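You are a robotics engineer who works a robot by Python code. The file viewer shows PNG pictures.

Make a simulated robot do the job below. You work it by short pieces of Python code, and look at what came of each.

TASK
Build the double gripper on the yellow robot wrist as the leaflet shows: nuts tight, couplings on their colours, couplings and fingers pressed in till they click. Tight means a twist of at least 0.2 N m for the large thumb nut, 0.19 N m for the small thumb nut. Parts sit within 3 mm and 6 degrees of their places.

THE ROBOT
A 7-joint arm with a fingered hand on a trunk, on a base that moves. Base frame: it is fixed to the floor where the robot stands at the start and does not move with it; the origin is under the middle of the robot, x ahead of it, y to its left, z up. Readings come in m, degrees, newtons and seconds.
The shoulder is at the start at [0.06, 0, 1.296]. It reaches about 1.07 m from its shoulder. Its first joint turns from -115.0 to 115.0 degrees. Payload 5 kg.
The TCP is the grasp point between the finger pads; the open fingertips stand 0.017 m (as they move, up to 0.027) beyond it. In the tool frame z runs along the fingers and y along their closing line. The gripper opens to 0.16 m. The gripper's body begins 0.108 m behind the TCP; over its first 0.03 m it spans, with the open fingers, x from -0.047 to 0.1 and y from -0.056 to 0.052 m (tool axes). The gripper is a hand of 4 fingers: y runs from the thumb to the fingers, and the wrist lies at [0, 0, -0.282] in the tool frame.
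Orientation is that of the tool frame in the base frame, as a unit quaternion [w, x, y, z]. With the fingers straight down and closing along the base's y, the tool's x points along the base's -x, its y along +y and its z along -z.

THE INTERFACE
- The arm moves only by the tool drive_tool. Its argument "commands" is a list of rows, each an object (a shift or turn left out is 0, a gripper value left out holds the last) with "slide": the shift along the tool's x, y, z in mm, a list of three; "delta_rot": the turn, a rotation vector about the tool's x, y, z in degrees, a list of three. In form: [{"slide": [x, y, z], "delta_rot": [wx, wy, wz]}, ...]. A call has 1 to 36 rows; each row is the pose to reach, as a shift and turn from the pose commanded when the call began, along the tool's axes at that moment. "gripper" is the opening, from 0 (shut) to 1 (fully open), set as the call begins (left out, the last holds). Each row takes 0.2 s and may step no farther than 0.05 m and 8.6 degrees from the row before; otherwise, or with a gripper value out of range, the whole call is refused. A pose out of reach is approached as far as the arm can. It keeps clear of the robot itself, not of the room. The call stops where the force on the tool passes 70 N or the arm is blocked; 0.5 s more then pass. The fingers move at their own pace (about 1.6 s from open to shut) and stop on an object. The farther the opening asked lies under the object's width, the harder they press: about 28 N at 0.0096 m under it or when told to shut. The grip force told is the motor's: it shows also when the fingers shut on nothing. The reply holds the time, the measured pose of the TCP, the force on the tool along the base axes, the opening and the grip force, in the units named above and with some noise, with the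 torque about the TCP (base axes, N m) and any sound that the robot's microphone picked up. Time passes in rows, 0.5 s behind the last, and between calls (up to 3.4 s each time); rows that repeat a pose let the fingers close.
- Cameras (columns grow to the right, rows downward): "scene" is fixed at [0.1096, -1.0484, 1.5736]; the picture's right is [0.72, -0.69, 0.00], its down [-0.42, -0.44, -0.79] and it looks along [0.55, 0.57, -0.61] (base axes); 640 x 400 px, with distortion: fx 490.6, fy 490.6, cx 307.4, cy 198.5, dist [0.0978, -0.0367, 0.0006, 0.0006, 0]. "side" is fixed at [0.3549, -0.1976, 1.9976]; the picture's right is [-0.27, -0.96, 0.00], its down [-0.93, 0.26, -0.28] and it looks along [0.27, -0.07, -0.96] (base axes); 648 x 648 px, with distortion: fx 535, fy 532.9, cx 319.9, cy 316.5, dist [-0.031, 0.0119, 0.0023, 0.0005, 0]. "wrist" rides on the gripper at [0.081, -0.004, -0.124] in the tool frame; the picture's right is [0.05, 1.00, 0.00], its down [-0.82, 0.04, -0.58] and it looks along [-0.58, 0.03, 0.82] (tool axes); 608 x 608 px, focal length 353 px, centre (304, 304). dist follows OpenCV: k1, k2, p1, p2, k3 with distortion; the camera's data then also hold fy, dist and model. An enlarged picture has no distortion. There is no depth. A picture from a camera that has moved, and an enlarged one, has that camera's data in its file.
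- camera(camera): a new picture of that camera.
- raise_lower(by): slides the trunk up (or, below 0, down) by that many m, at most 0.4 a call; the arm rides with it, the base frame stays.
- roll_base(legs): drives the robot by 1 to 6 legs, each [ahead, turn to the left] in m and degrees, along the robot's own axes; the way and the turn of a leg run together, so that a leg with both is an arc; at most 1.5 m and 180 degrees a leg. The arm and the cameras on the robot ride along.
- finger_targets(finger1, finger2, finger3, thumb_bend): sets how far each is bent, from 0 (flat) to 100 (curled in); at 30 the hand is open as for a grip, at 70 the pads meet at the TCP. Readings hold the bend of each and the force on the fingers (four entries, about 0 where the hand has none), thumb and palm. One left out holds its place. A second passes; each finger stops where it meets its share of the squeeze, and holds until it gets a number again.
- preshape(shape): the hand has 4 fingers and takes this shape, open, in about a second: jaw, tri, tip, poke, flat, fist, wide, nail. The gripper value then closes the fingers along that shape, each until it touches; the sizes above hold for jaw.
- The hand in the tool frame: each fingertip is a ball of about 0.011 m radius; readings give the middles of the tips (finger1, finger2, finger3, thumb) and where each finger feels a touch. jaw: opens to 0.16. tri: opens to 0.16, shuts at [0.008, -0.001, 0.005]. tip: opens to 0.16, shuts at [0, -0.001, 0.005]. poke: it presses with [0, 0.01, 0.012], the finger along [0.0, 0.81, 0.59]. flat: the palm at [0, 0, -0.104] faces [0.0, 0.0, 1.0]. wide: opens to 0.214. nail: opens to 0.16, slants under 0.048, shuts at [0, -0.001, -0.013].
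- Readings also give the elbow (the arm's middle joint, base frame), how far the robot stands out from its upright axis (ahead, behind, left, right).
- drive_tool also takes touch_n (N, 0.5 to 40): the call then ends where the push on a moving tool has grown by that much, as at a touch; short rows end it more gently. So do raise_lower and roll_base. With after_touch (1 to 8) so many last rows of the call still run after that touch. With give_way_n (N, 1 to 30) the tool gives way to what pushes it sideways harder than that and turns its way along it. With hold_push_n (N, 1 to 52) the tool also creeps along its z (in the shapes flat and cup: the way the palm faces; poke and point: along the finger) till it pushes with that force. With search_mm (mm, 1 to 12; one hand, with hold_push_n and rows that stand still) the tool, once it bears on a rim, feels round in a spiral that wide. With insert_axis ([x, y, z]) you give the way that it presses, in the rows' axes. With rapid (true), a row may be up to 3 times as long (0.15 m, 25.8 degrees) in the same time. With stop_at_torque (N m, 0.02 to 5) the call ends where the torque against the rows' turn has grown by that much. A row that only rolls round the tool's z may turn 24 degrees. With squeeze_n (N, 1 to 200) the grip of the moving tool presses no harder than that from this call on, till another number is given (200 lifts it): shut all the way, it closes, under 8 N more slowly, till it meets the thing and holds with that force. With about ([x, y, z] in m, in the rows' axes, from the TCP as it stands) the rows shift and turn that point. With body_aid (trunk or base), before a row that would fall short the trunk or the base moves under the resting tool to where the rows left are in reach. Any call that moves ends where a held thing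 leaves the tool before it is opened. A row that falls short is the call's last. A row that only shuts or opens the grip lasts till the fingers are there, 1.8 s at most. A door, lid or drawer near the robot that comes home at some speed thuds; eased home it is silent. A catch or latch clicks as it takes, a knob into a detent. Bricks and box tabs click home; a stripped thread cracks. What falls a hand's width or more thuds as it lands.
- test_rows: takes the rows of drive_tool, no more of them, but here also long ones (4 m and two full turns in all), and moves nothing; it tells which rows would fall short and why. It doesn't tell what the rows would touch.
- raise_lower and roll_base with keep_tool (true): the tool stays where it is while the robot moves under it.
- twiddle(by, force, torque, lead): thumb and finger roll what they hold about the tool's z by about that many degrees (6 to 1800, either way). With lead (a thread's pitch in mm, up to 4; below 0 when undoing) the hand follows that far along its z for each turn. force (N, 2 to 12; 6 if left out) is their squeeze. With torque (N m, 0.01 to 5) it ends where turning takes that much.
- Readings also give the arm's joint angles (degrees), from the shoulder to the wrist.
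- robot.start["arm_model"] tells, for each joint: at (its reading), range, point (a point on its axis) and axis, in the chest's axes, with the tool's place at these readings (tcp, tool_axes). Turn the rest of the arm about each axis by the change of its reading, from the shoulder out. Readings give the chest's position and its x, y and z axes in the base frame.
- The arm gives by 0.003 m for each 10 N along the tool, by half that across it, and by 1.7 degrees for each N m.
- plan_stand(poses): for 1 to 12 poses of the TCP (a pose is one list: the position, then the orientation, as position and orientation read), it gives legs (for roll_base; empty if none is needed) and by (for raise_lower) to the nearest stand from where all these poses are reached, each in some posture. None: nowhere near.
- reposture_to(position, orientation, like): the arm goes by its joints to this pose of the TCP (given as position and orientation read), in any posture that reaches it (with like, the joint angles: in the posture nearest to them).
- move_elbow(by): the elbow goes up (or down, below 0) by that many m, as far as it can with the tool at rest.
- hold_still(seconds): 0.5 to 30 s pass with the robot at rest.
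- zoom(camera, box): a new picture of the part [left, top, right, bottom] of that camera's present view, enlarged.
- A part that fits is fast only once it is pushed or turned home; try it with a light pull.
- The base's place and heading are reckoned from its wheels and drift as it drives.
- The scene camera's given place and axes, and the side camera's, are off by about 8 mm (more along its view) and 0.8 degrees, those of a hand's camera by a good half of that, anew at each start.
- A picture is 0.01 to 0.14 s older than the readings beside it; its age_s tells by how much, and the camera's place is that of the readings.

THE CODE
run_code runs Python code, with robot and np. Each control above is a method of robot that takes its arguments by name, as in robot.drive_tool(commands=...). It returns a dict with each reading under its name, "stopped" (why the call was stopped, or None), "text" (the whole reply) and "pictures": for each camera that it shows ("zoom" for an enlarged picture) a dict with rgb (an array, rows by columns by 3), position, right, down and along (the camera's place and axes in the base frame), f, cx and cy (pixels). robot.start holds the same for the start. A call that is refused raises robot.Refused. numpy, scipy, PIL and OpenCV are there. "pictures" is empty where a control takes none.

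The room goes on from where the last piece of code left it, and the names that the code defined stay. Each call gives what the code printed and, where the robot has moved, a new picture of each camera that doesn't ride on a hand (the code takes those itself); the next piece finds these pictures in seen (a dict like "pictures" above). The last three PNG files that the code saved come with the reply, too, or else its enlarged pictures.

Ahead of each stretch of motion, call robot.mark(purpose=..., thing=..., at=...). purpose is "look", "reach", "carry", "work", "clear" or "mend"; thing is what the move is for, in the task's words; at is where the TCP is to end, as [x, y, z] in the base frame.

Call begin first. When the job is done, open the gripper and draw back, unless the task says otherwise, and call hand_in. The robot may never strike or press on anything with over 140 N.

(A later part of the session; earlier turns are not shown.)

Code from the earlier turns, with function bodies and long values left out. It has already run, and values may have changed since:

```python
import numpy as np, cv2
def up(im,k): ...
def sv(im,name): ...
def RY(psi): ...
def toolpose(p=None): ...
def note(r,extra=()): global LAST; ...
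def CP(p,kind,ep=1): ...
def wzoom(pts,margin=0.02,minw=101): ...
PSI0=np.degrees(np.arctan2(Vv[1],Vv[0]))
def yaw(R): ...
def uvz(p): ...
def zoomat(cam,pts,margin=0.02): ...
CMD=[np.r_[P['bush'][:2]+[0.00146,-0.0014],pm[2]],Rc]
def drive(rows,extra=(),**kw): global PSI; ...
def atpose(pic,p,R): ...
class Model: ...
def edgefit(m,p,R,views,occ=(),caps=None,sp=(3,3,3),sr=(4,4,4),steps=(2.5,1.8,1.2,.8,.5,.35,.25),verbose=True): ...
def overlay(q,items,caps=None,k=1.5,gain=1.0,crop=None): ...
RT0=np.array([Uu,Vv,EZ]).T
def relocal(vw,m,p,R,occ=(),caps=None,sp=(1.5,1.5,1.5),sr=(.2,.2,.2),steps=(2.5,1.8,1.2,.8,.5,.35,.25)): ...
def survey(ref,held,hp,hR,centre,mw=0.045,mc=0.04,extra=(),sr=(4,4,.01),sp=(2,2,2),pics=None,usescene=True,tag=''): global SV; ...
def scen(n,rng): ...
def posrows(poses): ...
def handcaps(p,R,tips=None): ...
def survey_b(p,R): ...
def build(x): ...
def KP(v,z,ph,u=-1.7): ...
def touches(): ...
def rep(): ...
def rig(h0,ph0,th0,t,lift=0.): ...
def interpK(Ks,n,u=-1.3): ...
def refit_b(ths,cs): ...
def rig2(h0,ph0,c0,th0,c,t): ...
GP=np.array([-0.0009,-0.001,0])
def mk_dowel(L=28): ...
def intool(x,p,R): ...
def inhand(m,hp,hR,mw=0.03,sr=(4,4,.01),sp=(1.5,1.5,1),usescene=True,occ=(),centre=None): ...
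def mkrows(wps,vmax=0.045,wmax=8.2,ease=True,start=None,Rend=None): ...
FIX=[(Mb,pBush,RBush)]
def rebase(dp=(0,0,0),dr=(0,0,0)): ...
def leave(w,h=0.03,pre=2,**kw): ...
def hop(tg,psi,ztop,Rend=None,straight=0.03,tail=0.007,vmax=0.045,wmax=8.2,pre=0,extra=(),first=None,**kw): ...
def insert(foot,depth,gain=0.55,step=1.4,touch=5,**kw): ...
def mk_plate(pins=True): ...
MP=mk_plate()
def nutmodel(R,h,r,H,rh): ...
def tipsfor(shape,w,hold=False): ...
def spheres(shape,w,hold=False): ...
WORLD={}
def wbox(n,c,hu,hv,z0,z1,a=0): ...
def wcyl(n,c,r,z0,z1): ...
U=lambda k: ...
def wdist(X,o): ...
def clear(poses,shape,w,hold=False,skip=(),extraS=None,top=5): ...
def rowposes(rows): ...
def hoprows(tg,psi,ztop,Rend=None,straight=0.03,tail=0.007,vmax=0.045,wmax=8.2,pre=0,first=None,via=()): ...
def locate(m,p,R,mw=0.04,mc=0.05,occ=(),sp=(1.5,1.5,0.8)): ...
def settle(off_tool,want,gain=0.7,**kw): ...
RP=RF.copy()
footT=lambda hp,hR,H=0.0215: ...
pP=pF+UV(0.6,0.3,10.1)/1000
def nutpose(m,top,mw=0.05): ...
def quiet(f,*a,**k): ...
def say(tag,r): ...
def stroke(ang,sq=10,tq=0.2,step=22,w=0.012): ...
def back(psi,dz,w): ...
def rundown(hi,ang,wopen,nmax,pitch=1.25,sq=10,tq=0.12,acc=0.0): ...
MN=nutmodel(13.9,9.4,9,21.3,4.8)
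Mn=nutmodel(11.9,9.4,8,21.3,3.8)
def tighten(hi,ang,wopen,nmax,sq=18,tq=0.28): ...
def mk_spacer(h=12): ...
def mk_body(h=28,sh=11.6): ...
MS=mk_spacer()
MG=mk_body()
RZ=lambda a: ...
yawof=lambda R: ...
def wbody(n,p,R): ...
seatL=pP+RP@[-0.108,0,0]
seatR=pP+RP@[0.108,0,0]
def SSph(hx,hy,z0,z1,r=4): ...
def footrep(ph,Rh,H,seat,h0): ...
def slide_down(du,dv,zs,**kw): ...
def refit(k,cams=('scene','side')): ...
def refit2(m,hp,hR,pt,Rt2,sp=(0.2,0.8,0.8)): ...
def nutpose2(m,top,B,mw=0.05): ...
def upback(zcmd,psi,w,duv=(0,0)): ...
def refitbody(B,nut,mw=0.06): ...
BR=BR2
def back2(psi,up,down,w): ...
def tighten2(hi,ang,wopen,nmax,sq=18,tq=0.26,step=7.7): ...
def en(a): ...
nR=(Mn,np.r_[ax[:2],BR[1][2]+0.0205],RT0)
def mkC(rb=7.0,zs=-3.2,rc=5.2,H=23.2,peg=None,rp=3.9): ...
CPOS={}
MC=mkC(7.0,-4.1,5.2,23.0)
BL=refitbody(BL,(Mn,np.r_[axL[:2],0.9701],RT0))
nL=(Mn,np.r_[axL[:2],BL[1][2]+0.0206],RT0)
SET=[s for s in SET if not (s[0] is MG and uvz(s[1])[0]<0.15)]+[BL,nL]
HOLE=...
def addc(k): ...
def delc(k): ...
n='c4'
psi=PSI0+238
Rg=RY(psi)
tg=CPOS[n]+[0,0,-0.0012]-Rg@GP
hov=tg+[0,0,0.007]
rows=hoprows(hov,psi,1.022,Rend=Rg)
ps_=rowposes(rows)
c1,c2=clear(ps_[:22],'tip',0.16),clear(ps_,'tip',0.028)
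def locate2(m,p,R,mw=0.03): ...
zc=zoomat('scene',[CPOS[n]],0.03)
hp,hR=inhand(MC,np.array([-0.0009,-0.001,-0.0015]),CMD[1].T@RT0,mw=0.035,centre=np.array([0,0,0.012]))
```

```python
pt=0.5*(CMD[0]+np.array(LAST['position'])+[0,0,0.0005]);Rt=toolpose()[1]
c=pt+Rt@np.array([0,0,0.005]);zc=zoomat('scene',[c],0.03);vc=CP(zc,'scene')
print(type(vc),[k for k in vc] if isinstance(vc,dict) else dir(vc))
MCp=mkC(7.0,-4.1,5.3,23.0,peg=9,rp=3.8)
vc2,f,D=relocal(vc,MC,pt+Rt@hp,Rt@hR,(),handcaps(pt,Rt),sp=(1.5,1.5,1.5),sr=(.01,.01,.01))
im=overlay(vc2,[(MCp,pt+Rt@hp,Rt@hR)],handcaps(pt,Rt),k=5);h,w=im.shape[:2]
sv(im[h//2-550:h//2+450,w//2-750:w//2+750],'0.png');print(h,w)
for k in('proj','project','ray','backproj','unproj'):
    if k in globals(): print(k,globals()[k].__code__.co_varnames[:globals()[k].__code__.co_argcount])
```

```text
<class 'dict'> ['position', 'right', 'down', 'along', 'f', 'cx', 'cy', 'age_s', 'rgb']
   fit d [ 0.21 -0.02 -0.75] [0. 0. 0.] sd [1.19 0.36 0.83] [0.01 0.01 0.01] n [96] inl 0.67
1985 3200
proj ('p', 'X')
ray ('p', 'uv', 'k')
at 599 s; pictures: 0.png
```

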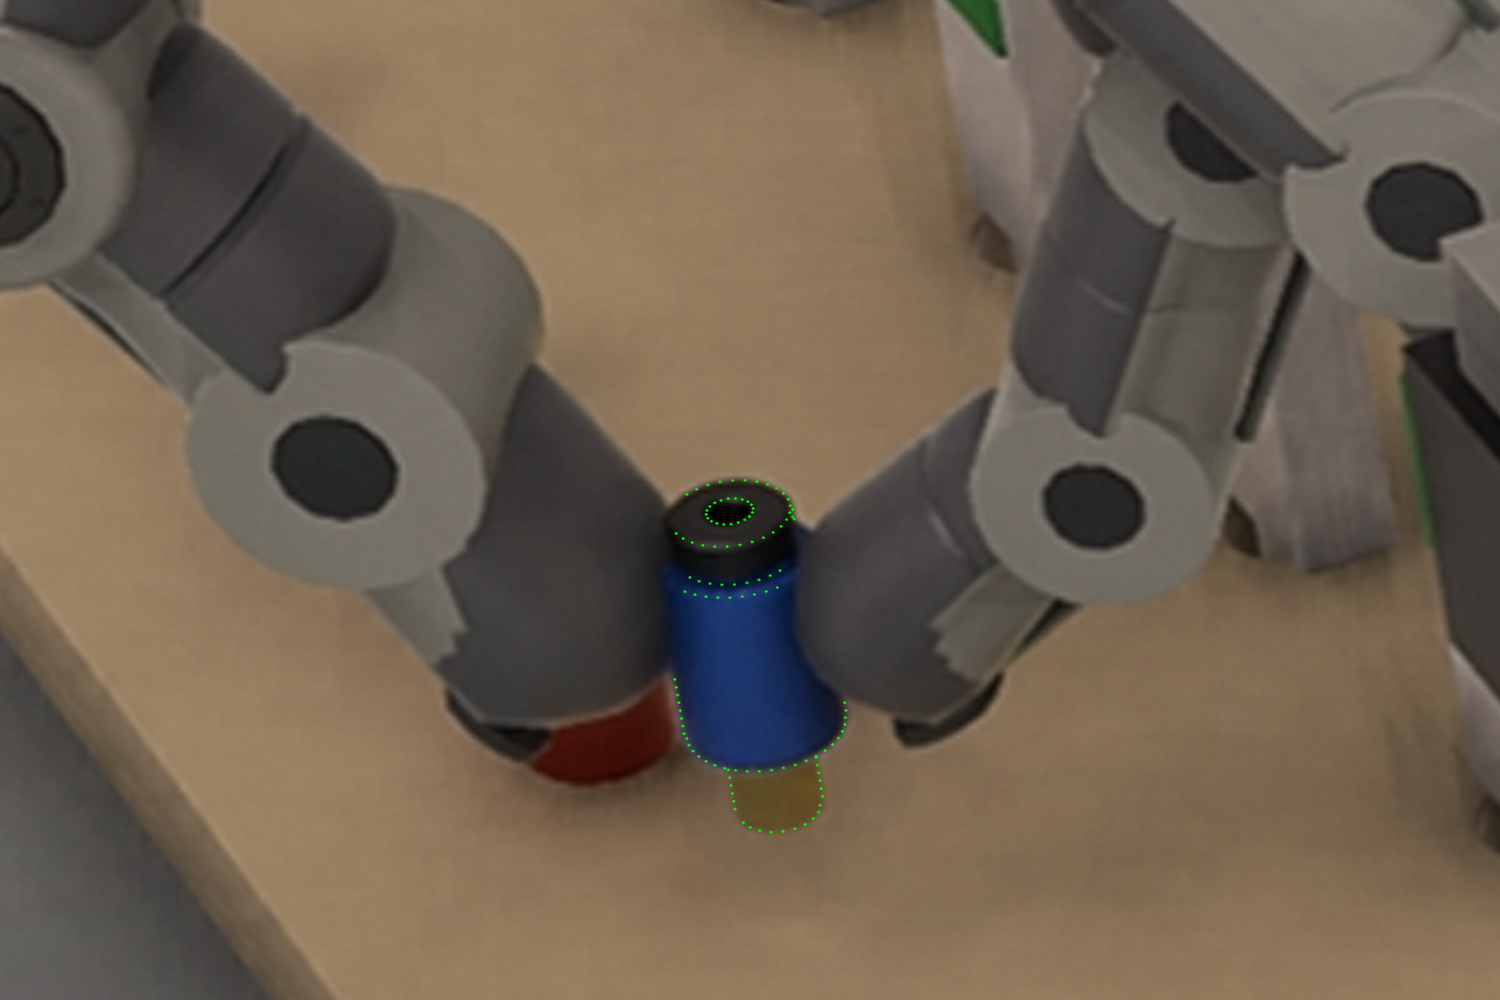

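```python
def bp(q,px,x):
    d=np.array(q['along'])+np.array(q['right'])*(px[0]-q['cx'])/q['f']+np.array(q['down'])*(px[1]-q['cy'])/q['f']
    o=Rt.T@(np.array(q['position'])-pt);d=Rt.T@d;s=(x/1000-o[0])/d[0];return ((o+s*d)*1000).round(1)
F=lambda a,b:((a+850+0.5)/5-0.5,(b+442+0.5)/5-0.5)
print('view dir in tool',(Rt.T@(pt-np.array(vc2['position']))/np.linalg.norm(pt-np.array(vc2['position']))).round(3))
for nm,px,xs in [('DIP',(1093,507),(-10,-11.5,-13)),('DIP rim low',(1110,602),(-11.5,)),('DIP rim R',(1218,515),(-11.5,)),('DIP rim L',(972,490),(-11.5,)),('PIP',(1215,140),(-11.5,-13)),('thIP',(335,468),(-12,-14,-16)),('th rim L',(187,445),(-14,)),('th rim R',(485,490),(-14,)),('fnail tip',(897,735),(0,-4)),('fnail back',(1003,680),(0,-4)),('flink back',(1075,605),(0,-4)),('tnail tip',(548,745),(0,-4)),('tnail back',(447,695),(0,-4)),('tlink back',(370,592),(0,-6))]:
    print(nm,[bp(vc2,F(*px),x).tolist() for x in xs])
```

```text
view dir in tool [ 0.813 -0.24   0.53 ]
DIP [[-10.0, 33.1, -8.6], [-11.5, 33.5, -9.6], [-13.0, 33.9, -10.5]]
DIP rim low [[-11.5, 33.5, 0.2]]
DIP rim R [[-11.5, 44.1, -8.6]]
DIP rim L [[-11.5, 23.4, -11.5]]
PIP [[-11.5, 49.3, -46.3], [-13.0, 49.7, -47.2]]
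thIP [[-12.0, -30.7, -14.9], [-14.0, -30.1, -16.2], [-16.0, -29.4, -17.5]]
th rim L [[-14.0, -42.3, -18.8]]
th rim R [[-14.0, -17.6, -13.8]]
fnail tip [[0.0, 9.7, 21.5], [-4.0, 10.8, 18.8]]
fnail back [[0.0, 19.9, 15.8], [-4.0, 21.0, 13.2]]
flink back [[0.0, 27.4, 8.1], [-4.0, 28.4, 5.4]]
tnail tip [[0.0, -21.2, 22.0], [-4.0, -19.9, 19.4]]
tnail back [[0.0, -29.1, 16.6], [-4.0, -27.8, 14.0]]
tlink back [[0.0, -33.9, 5.7], [-6.0, -32.0, 1.8]]
at 599 s; pictures: none, as the robot has not moved
```

```python
MC=mkC(7.0,-4.1,5.3,23.0,peg=9,rp=3.8)
WORLD.pop('c4',None)
hp=np.array([-0.0012,-0.0009,-0.0024])
def CSph(hp): return np.array([np.r_[hp*1000+[0,0,z],r_] for z,r_ in((4,7),(10,7),(17,7),(28.5,3.8))])
psi=PSI0+270;Rg=RY(psi)
hov=HOLE['LF']+[0,0,0.032+0.004]-Rg@hp
rows=hoprows(hov,psi,1.022,Rend=Rg)
print(len(rows),clear(rowposes(rows),'tip',0.012,hold=True,extraS=CSph(hp),top=6))
print(robot.test_rows(commands=rows)['text'][:60]); print(MP.add,MP.sub,[ (a.mean(0).round(0).tolist(),len(a)) for a in MP.pts])
```

```text
14 [('plate', (3.8, 'held', 42)), ('nutL', (8.8, 'th0', 42)), ('bL', (10.2, 'th0', 41)), ('bLsN', (15.1, 'th1', 42)), ('nL', (15.2, 'th1', 31)), ('spL', (15.9, 'th0', 42))]
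every row is in reach
fingertips at the last pose, as now be
[('b', (130, 29), -10, 0, (0, 0)), ('c', 3, 0, 50, (-108, 0)), ('c', 3, 0, 19, (-108, -15)), ('c', 3, 0, 19, (-108, 15)), ('c', 3, 0, 50, (108, 0)), ('c', 3, 0, 19, (108, -15)), ('c', 3, 0, 19, (108, 15))] [('c', 10.28, -11, 1, (0, 0)), ('c', 4.53, -11, 1, (30, 0)), ('c', 4.53, -11, 1, (-30, 0)), ('c', 4.33, -11, 1, (0, 20.5)), ('c', 4.33, -11, 1, (0, -20.5)), ('c', 4.2, -11, 1, (-66, -17)), ('c', 4.2, -11, 1, (-66, 17)), ('c', 4.2, -11, 1, (66, -17)), ('c', 4.2, -11, 1, (66, 17))] [([-0.0, -29.0, -10.0], 86), ([130.0, 0.0, -10.0], 19), ([0.0, 29.0, -10.0], 86), ([-130.0, -0.0, -10.0], 19), ([-0.0, -29.0, 0.0], 86), ([130.0, 0.0, 0.0], 19), ([0.0, 29.0, 0.0], 86), ([-130.0, -0.0, 0.0], 19), ([-130.0, -29.0, -5.0], 3), ([-130.0, 29.0, -5.0], 3), ([130.0, -29.0, -5.0], 3), ([130.0, 29.0, -5.0], 3), ([-0.0, -0.0, 0.0], 61), ([30.0, -0.0, 0.0], 27), ([-30.0, -0.0, 0.0], 27), ([-0.0, 21.0, 0.0], 25), ([-0.0, -20.0, 0.0], 25), ([-66.0, -17.0, 0.0], 61), ([-66.0, -17.0, 0.0], 25), ([-66.0, 17.0, 0.0], 61), ([-66.0, 17.0, 0.0], 25), ([66.0, -17.0, 0.0], 61), ([66.0, -17.0, 0.0], 25), ([66.0, 17.0, 0.0], 61), ([66.0, 17.0, 0.0], 25)]
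at 599 s; pictures: scene, side
```

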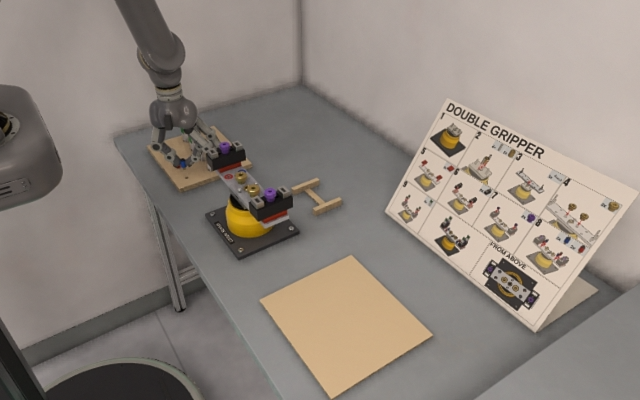

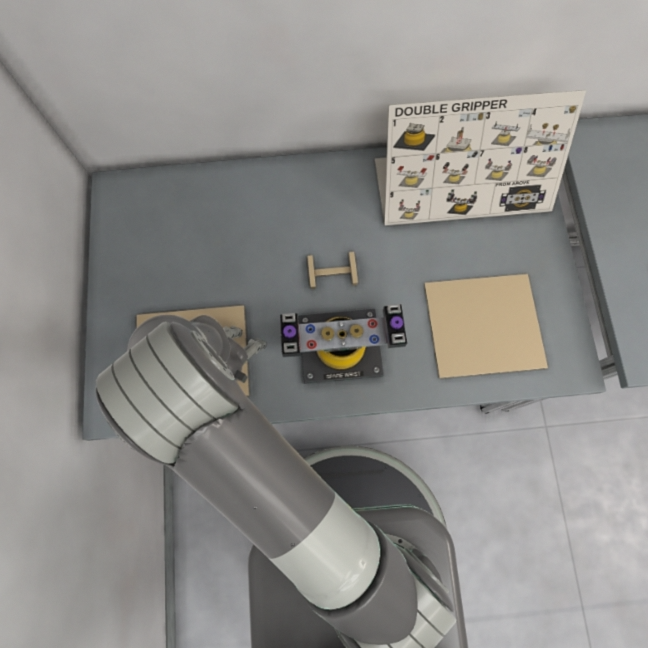

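```python
rows=hoprows(hov,psi,1.028,Rend=Rg,vmax=0.04)
r=drive(rows,('touch',))
def csurvey(k,hp,hR,sr=(3,3,.01),mw=0.05,usescene=True):
    pt,Rt,ph,Rh=survey((MP,pP,RP),MC,hp,hR,HOLE[k]+[0,0,0.014],mw=mw,mc=0.035,extra=SET+FIX,sr=sr,sp=(1.2,1.2,1.2),usescene=usescene)
    h0=pP+RP@np.array([66*(1 if k[0]=='R' else -1),17*(1 if k[1]=='F' else -1),0])/1000
    foot=ph-Rh[:,2]*0.032
    print('   peg tip - hole',(uvz(foot-h0)*1000).round(2),'top - hole',(uvz(ph-h0)*1000).round(2),'tcp z above plate',round((pt[2]-h0[2])*1000,2))
    return pt,Rt,ph,Rh,uvz(foot-h0)*1000
pt,Rt,ph,Rh,ft=csurvey('LF',hp,hR)
```

```text
t 602.4 stop None pos [0.6393, -0.2537, 0.9424] F [0.1, 0.4, 0.9] T [0.01, -0.03, -0.01] w 0.0125 gf 15.7 ff [0.1, 12.9, 0.0, 0.0, 12.9, 0.0]
   | touch: [-, [0.0006, 0.0061, 0.0048], -, [0.0002, -0.0089, 0.0035]]
   | joints allow a turn about the tool's z of: [240.0, -220.0]
   rows 16 uvz [131.49 675.32 942.78] meas-cmd uvz [-1.24  0.73 -1.04] rot [ 0.1  -0.2  -0.05] psi-PSI0 269.95 j [-13.3, 39.0, -4.7, 118.3, 0.5, 26.5, -4.2]
   fit d [1.1  0.89 0.49] [-0.02 -0.   -0.02] sd [0.16 0.05 0.24] [0.18 0.15 0.07] n [124] inl 0.69
   tool - cmd [-1.6  -0.69 -0.79] - reading [-0.61 -1.16  0.63] rot [ 0.12 -0.2  -0.03]
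   fit d [-0.91  0.39  1.27] [ 1.45 -2.26  0.  ] sd [0.06 0.06 0.08] [0.31 0.26 0.01] n [90, 111] inl 0.5
   in tool [-0.24 -1.01 -3.69] tilt uv [-0.39 -0.98] yaw 31.95
   peg tip - hole [-2.15  0.04  4.51] top - hole [-2.37 -0.5  36.5 ] tcp z above plate 32.81
at 602 s; pictures: scene, side, 0.png, 1.png
```

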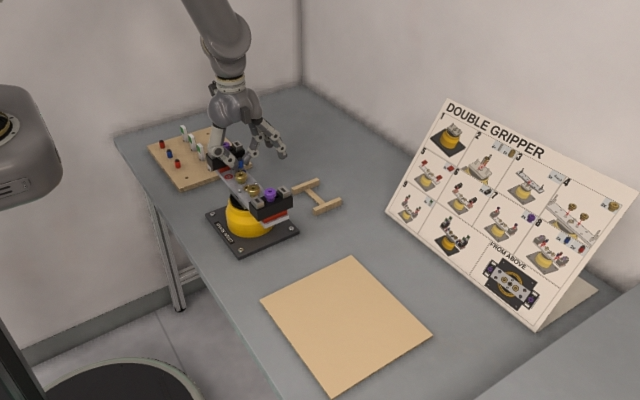

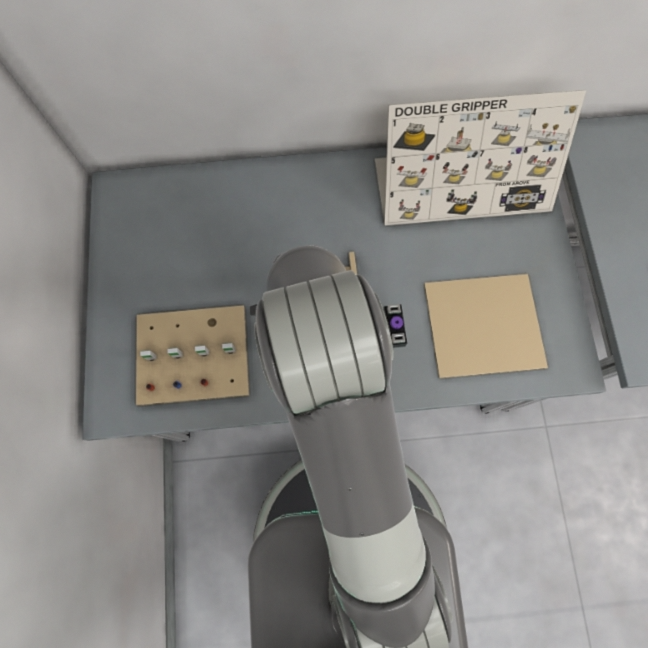

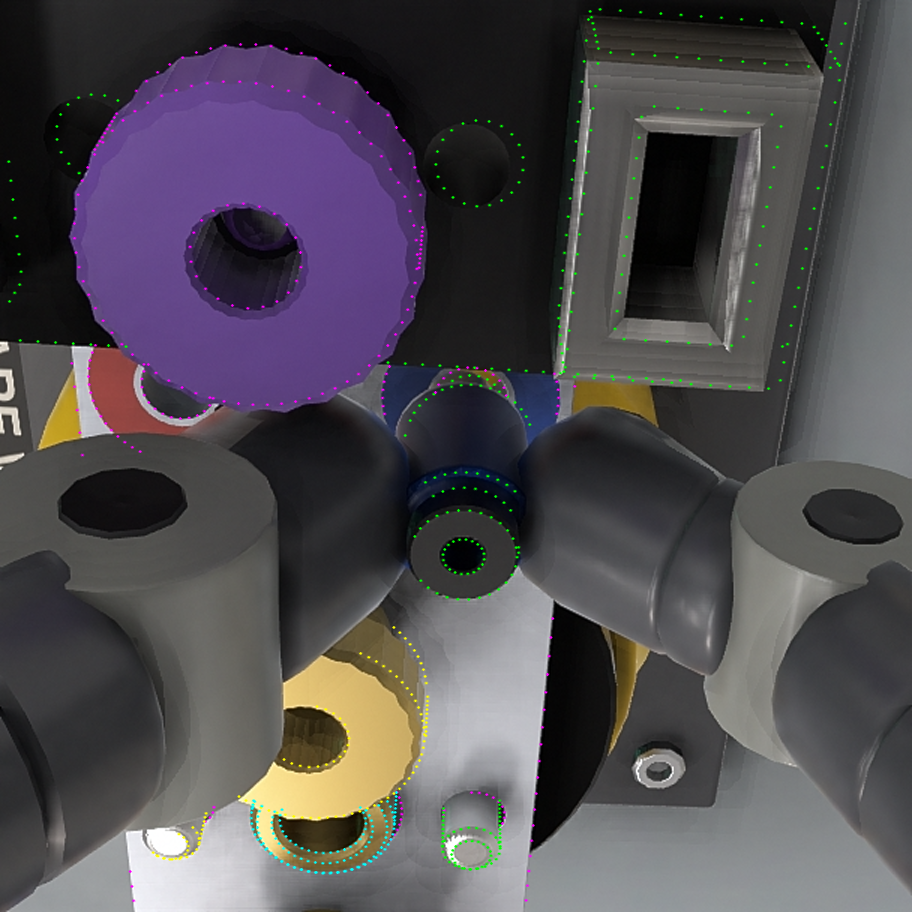

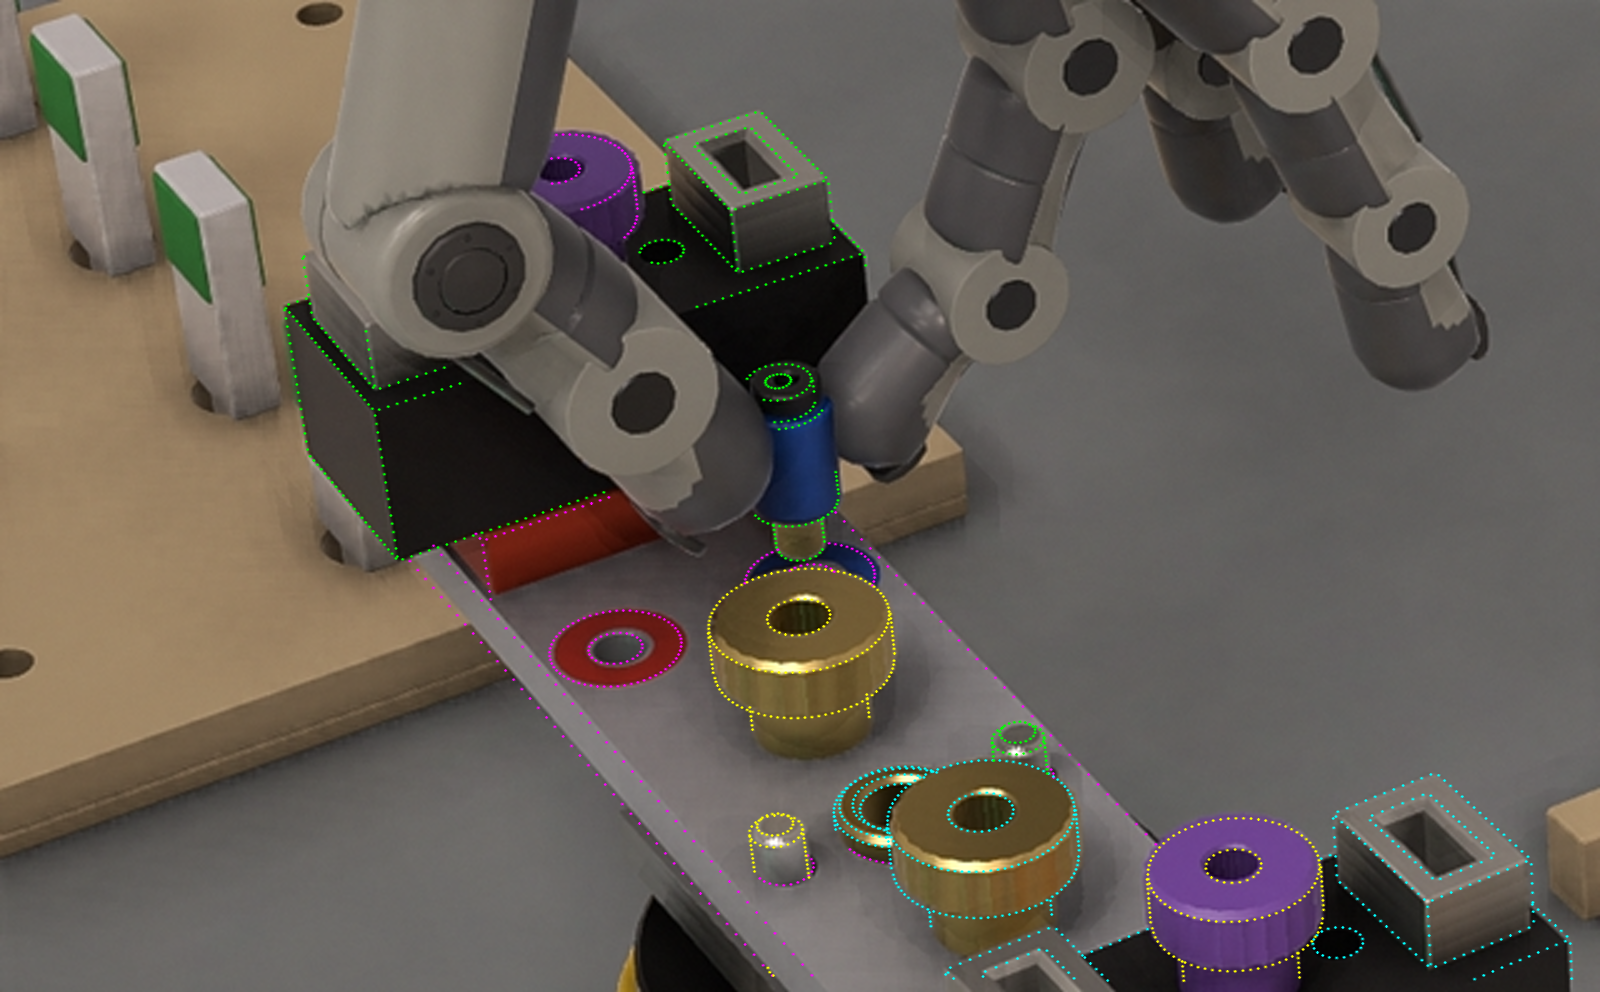

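```python
zc=zoomat('scene',[seatL,seatR],0.045);vc=CP(zc,'scene');caps=SV['caps'];print(zc['rgb'].shape,zc['f'])
zs=[CP(zoomat('scene',[HOLE[k]],0.03),'scene') for k in('LN','RN')]+[CP(zoomat('scene',[seatR],0.03),'scene')]
pP2,RP2=edgefit(MP,pP,RP,zs,SET+FIX+[(MC,ph,Rh)],caps,sp=(0.6,0.6,0.05),sr=(.02,.02,1))
print('plate moved',(uvz(pP2-pP)*1000).round(2),'yaw',yawof(RP),yawof(RP2))
sv(overlay(zs[0],[(MP,pP2,RP2)]+SET,caps,k=2.5),'0.png');sv(overlay(zs[2],[(MP,pP2,RP2)]+SET,caps,k=2.5),'1.png')
```

```text
(397, 640, 3) 2291.2
   fit d [ 0.19  0.35 -0.02] [-0.   -0.02 -0.31] sd [0.08 0.04 0.05] [0.02 0.02 0.03] n [295, 300, 181] inl 0.88
plate moved [ 0.19  0.35 -0.02] yaw -0.023253289267035404 -0.3308767186112732
at 602 s; pictures: 0.png, 1.png
```

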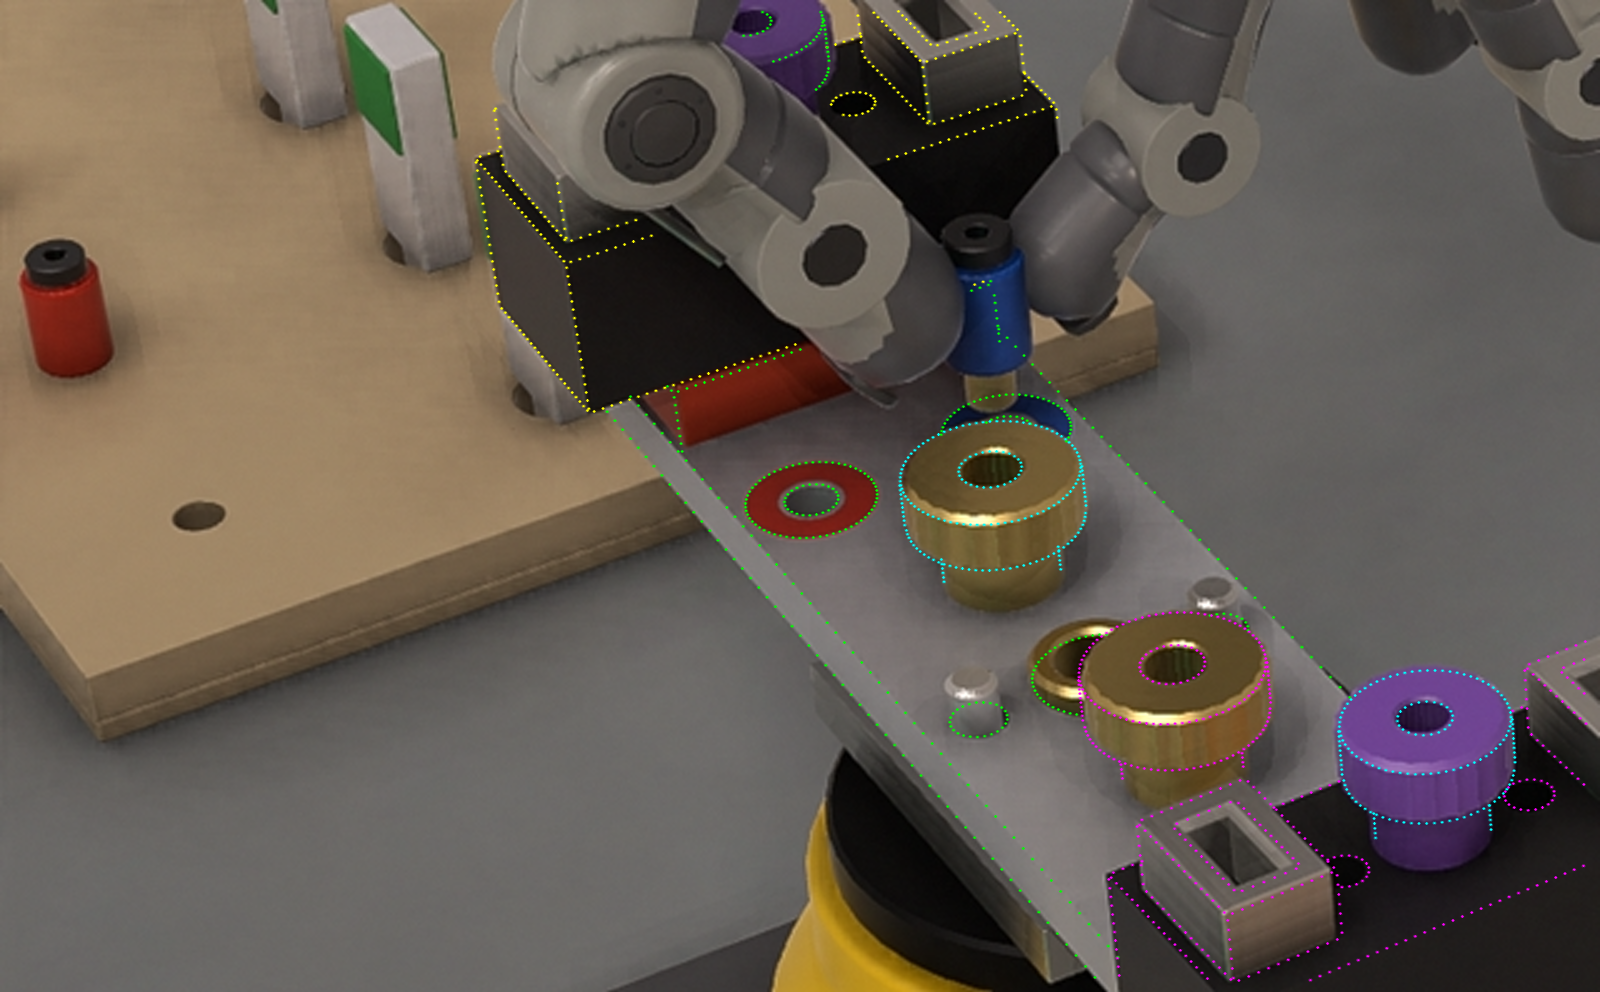

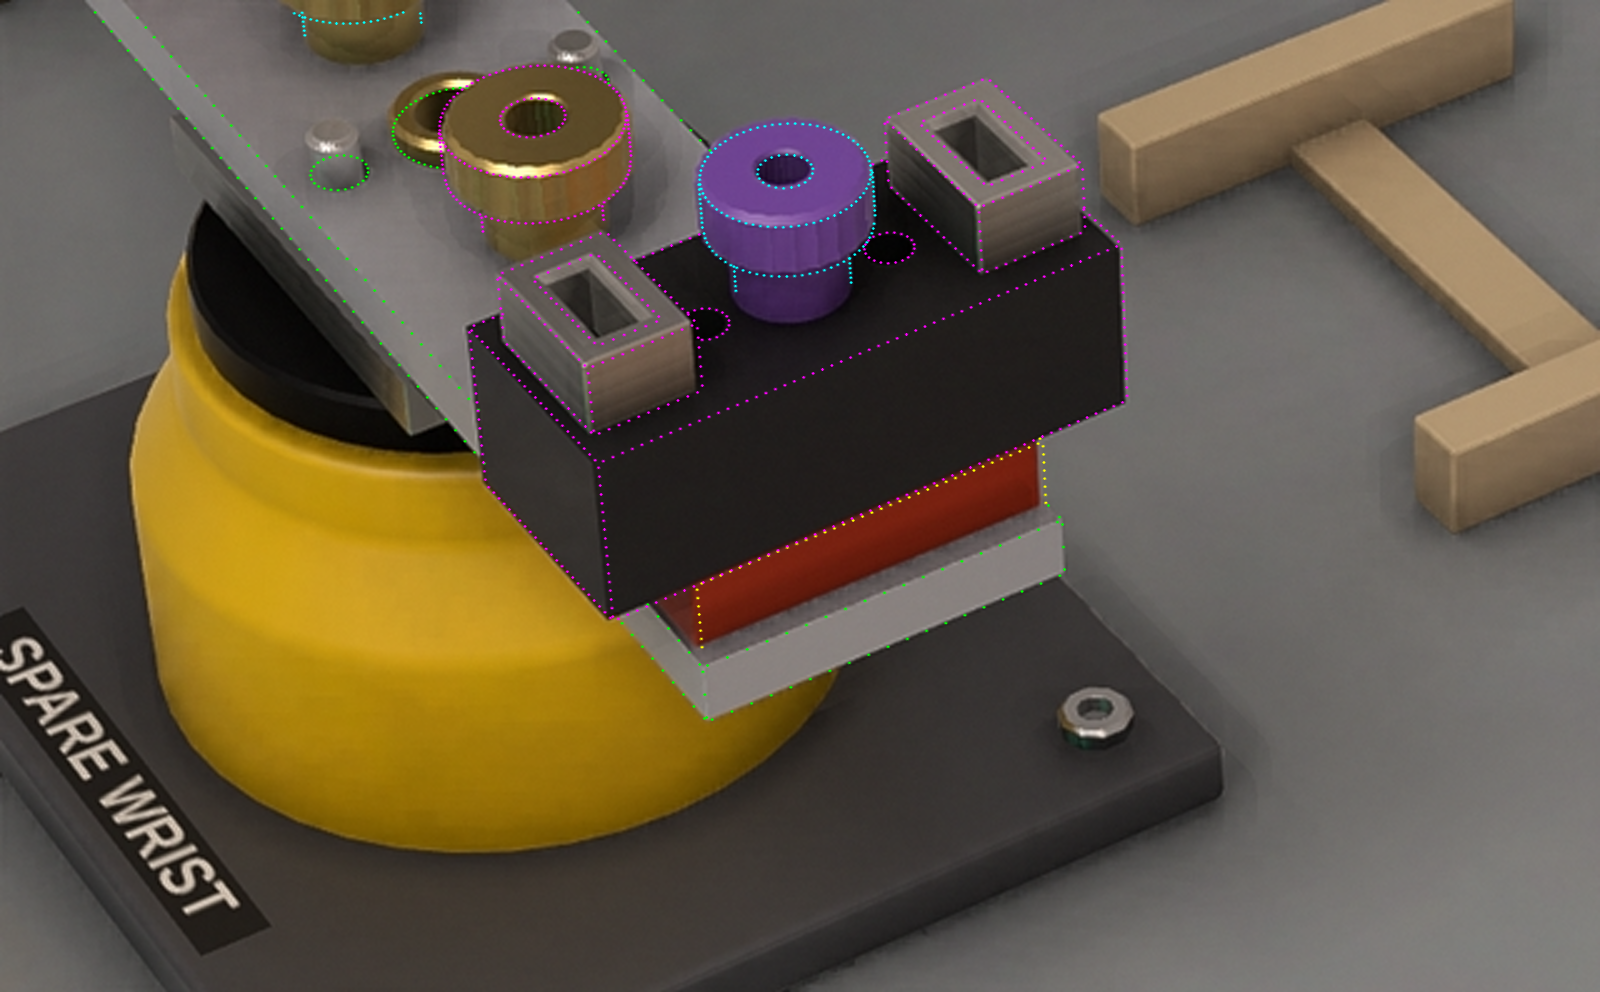

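```python
pP,RP=pP2,RP2
HOLE={k:pP+RP@np.array([u,v,0])/1000 for k,(u,v) in dict(LN=(-66,-17),LF=(-66,17),RN=(66,-17),RF=(66,17)).items()}
pb,Rb=edgefit(MG,BR[1],BR[2],[zs[2]],[nR],caps,sp=(0.4,0.4,0.1),sr=(0.1,0.1,2));BR=(MG,pb,Rb)
pb,Rb=edgefit(MG,BL[1],BL[2],[zs[0]],[nL,(MC,ph,Rh)],caps,sp=(0.3,0.3,0.1),sr=(0.1,0.1,1));BL=(MG,pb,Rb)
for B in(BL,BR): print((RP.T@(B[1]-pP)*1000).round(2),round(yawof(B[2]),2))
nL=(Mn,pP+RP@np.array([-108,0,60.4])/1000,RT0);nR=(Mn,pP+RP@np.array([108,0,60.4])/1000,RT0)
LN_=[s for s in SET if s[0] is MN];SPs=[(MS,pP+RP@np.array([u,0,11.3])/1000,RP) for u in(-108,108)]
print([(uvz(s[1])*1000).round(1) for s in SET if s[0] is MS],[yawof(s[2]) for s in SET if s[0] is MS])
SET=LN_+[s for s in SET if s[0] is MS]+[BL,BR,nL,nR]
def merge(items):
    m=Model()
    for a,p,R in items:
        for q,t in zip(a.pts,a.tan):
            m.pts.append((q@R.T+(p-pP)*1000)@RP);m.tan.append(t@R.T@RP)
    return m
def csurvey(k,hp,hR,sr=(3,3,.01),mw=0.05,usescene=True,pics=None):
    B=BL if k[0]=='L' else BR
    ref=(merge([(MP,pP,RP),B]),pP,RP)
    pt,Rt,ph,Rh=survey(ref,MC,hp,hR,HOLE[k]+[0,0,0.014],mw=mw,mc=0.035,extra=[(MP,pP,RP)]+SET+FIX,sr=sr,sp=(1.2,1.2,1.2),usescene=usescene,pics=pics)
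    h0=HOLE[k];foot=ph-Rh[:,2]*0.032
    print('   peg tip - hole',(uvz(foot-h0)*1000).round(2),'top - hole',(uvz(ph-h0)*1000).round(2),'tcp z above plate',round((pt[2]-h0[2])*1000,2))
    return pt,Rt,ph,Rh,uvz(foot-h0)*1000
pt,Rt,ph,Rh,ft=csurvey('LF',hp,hR)
```

```text
fit d [-0.2  -0.33  0.  ] [ 0.04 -0.01 -0.63] sd [0.12 0.07 0.09] [0.07 0.09 0.11] n [545] inl 0.87
   fit d [ 0.1  -0.12 -0.03] [ 0.01 -0.01 -0.09] sd [0.15 0.07 0.09] [0.08 0.1  0.16] n [305] inl 0.84
[-108.52    0.04   39.52] -1.04
[107.15   0.87  39.34] 0.75
[array([307.9, 656.7, 921.6]), array([ 92.4, 656.9, 921.2])] [0.4971998716756699, -0.17888301238029522]
   fit d [1.05 0.52 0.34] [-0.06  0.16  0.22] sd [0.08 0.05 0.13] [0.07 0.06 0.04] n [319] inl 0.51
   tool - cmd [-1.57 -0.05 -0.83] - reading [-0.58 -0.52  0.59] rot [ 0.16 -0.36 -0.26]
   fit d [-0.91  0.31  1.24] [ 0.69 -1.07 -0.  ] sd [0.06 0.06 0.08] [0.24 0.23 0.01] n [91, 111] inl 0.53
   in tool [-0.29 -1.09 -3.66] tilt uv [0.06 0.25] yaw 31.72
   peg tip - hole [-2.64 -0.79  4.48] top - hole [-2.6  -0.65 36.48] tcp z above plate 32.82
at 602 s; pictures: 0.png, 1.png
```

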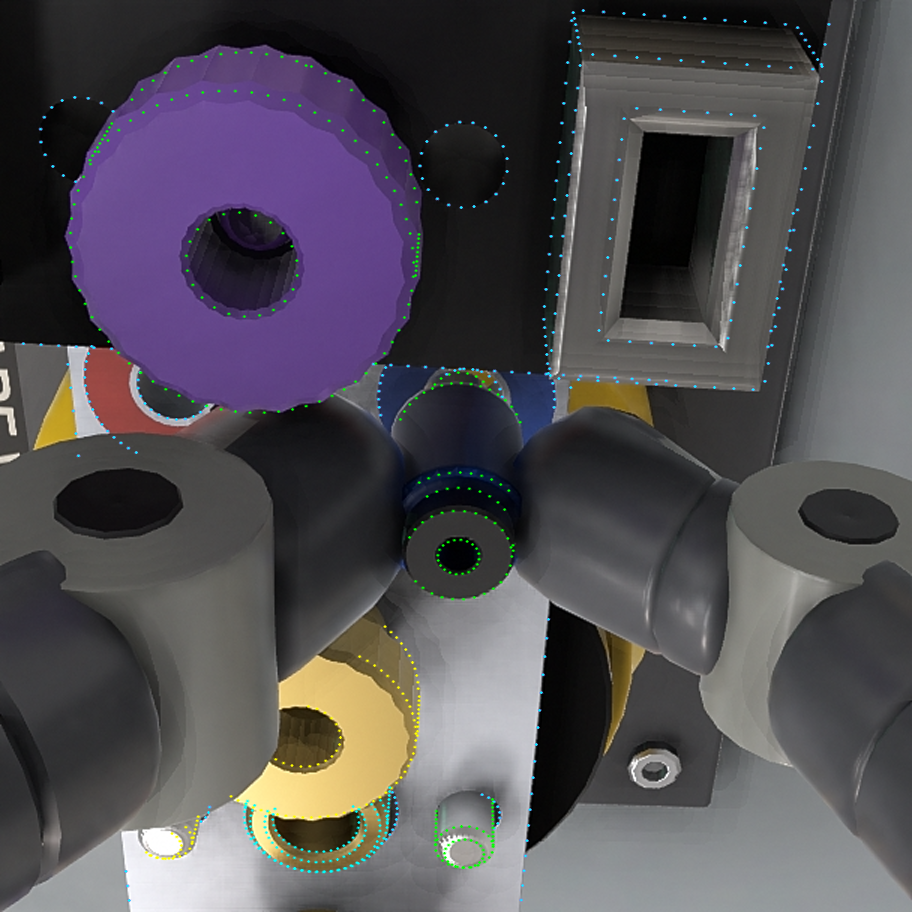

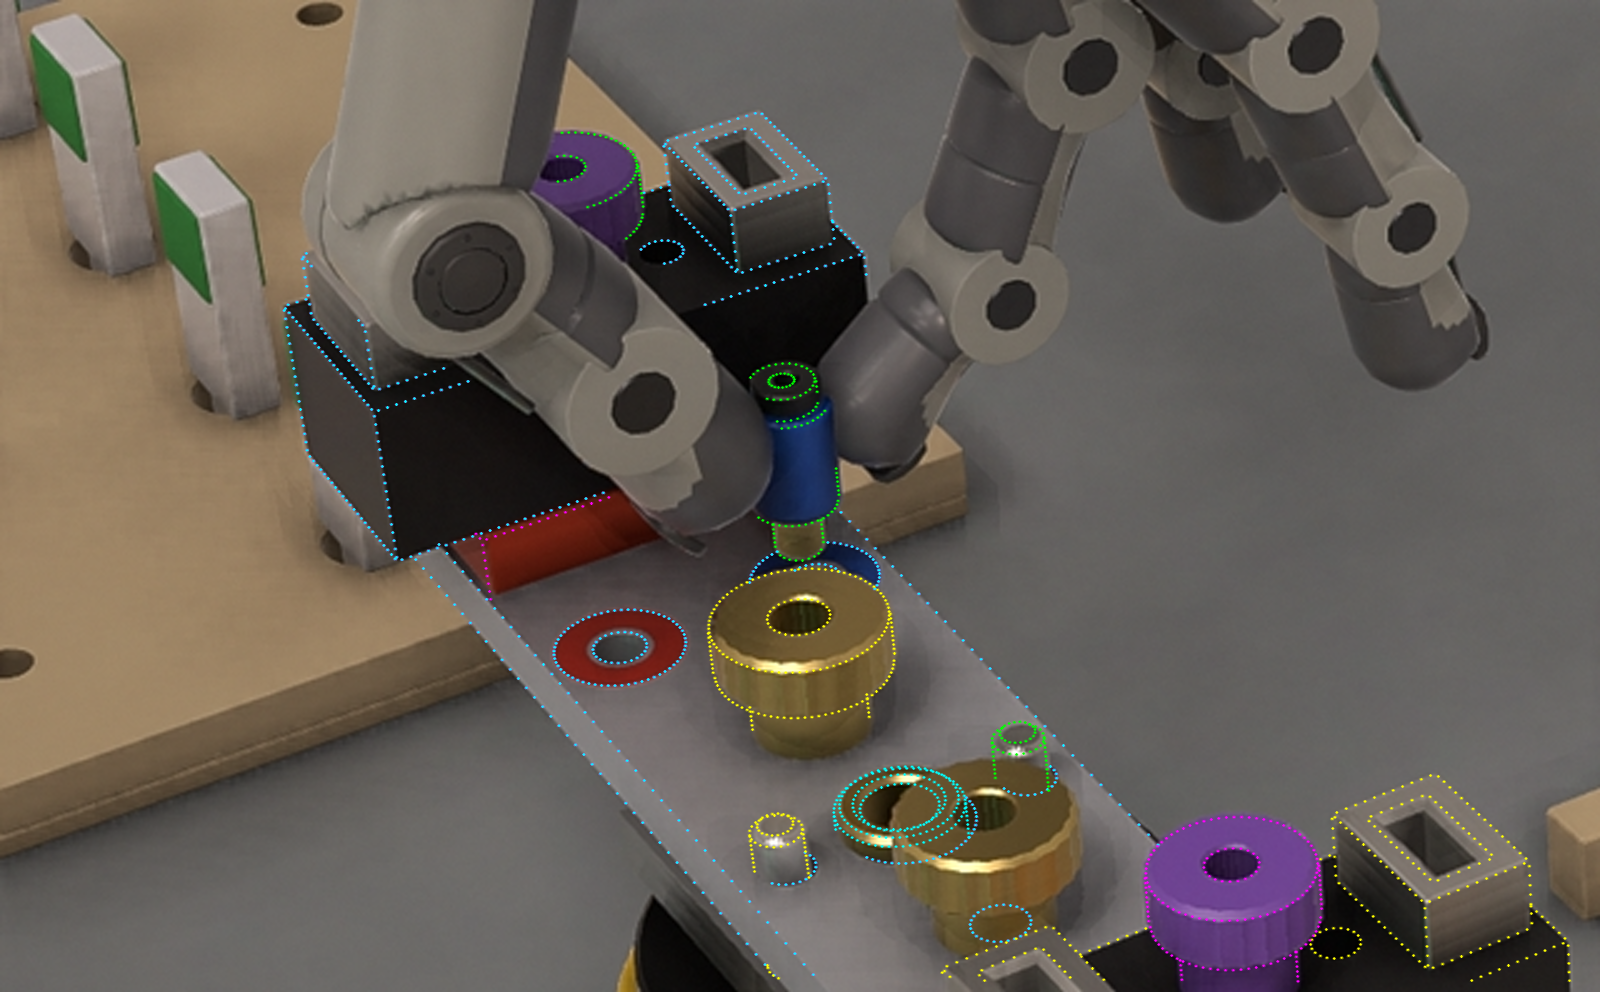

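```python
if len(LN_)==1:
    a=LN_[0];q=RP.T@(a[1]-pP);SET.append((MN,pP+RP@(q*[-1,1,1]),RT0))
r=insert(ft,8.5,gain=0.8,step=1.2,touch=4)
print([l for l in r['text'].split('\n') if 'sound' in l or 'heard' in l or 'click' in l])
hp,hR=Rt.T@(ph-pt),Rt.T@Rh
pt,Rt,ph,Rh,ft=csurvey('LF',hp,hR)
```

```text
t 604.7 stop stopped in row 9: the force on the tool changed by as much as was asked; the commanded pose now lies on the row's line, as far along as the tool got pos [0.6396, -0.2561, 0.9362] F [0.2, 1.0, 0.5] T [0.01, -0.02, -0.02] w 0.0125 gf 16.4 ff [0.0, 14.3, 0.0, 0.0, 14.5, 0.0]
   | fingertips: [[0.0301, 0.0942, 0.0036], [-0.0002, 0.014, 0.0062], [-0.0295, 0.0943, 0.0046], [-0.0004, -0.0177, 0.0024]]
   | touch: [-, [-0.0003, 0.0059, 0.0047], -, [0.0002, -0.0079, 0.0028]]
   | joints allow a turn about the tool's z of: [240.0, -220.0]
   | stopped in row 9: the force on the tool changed by as much as was asked; the commanded pose now lies on the row's line, as far along as the tool got
   rows 11 uvz [134.79 675.66 936.36] meas-cmd uvz [-0.05  0.44  0.01] rot [ 0.15 -0.25 -0.16] psi-PSI0 269.84 j [-12.7, 40.1, -4.5, 117.8, 0.8, 25.7, -4.5]
   cmd moved [ 2.11  0.63 -7.47] reading uvz [134.1 675.8 936.2]
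[]
   fit d [ 0.58 -0.5   0.62] [-0.02  0.08  0.08] sd [0.11 0.05 0.15] [0.07 0.07 0.04] n [298] inl 0.54
   tool - cmd [-0.98  0.88 -0.39] - reading [-0.18  0.3  -0.24] rot [ 0.17 -0.33 -0.25]
   fit d [ 0.86  0.2  -0.58] [-0.67  2.96 -0.  ] sd [0.06 0.06 0.08] [0.27 0.34 0.01] n [92, 98] inl 0.56
   in tool [-0.91 -0.46 -3.07] tilt uv [2.25 2.36] yaw 31.72
   peg tip - hole [-0.53  0.21 -3.08] top - hole [ 0.73  1.53 28.87] tcp z above plate 25.79
at 605 s; pictures: scene, side, 0.png, 1.png
```

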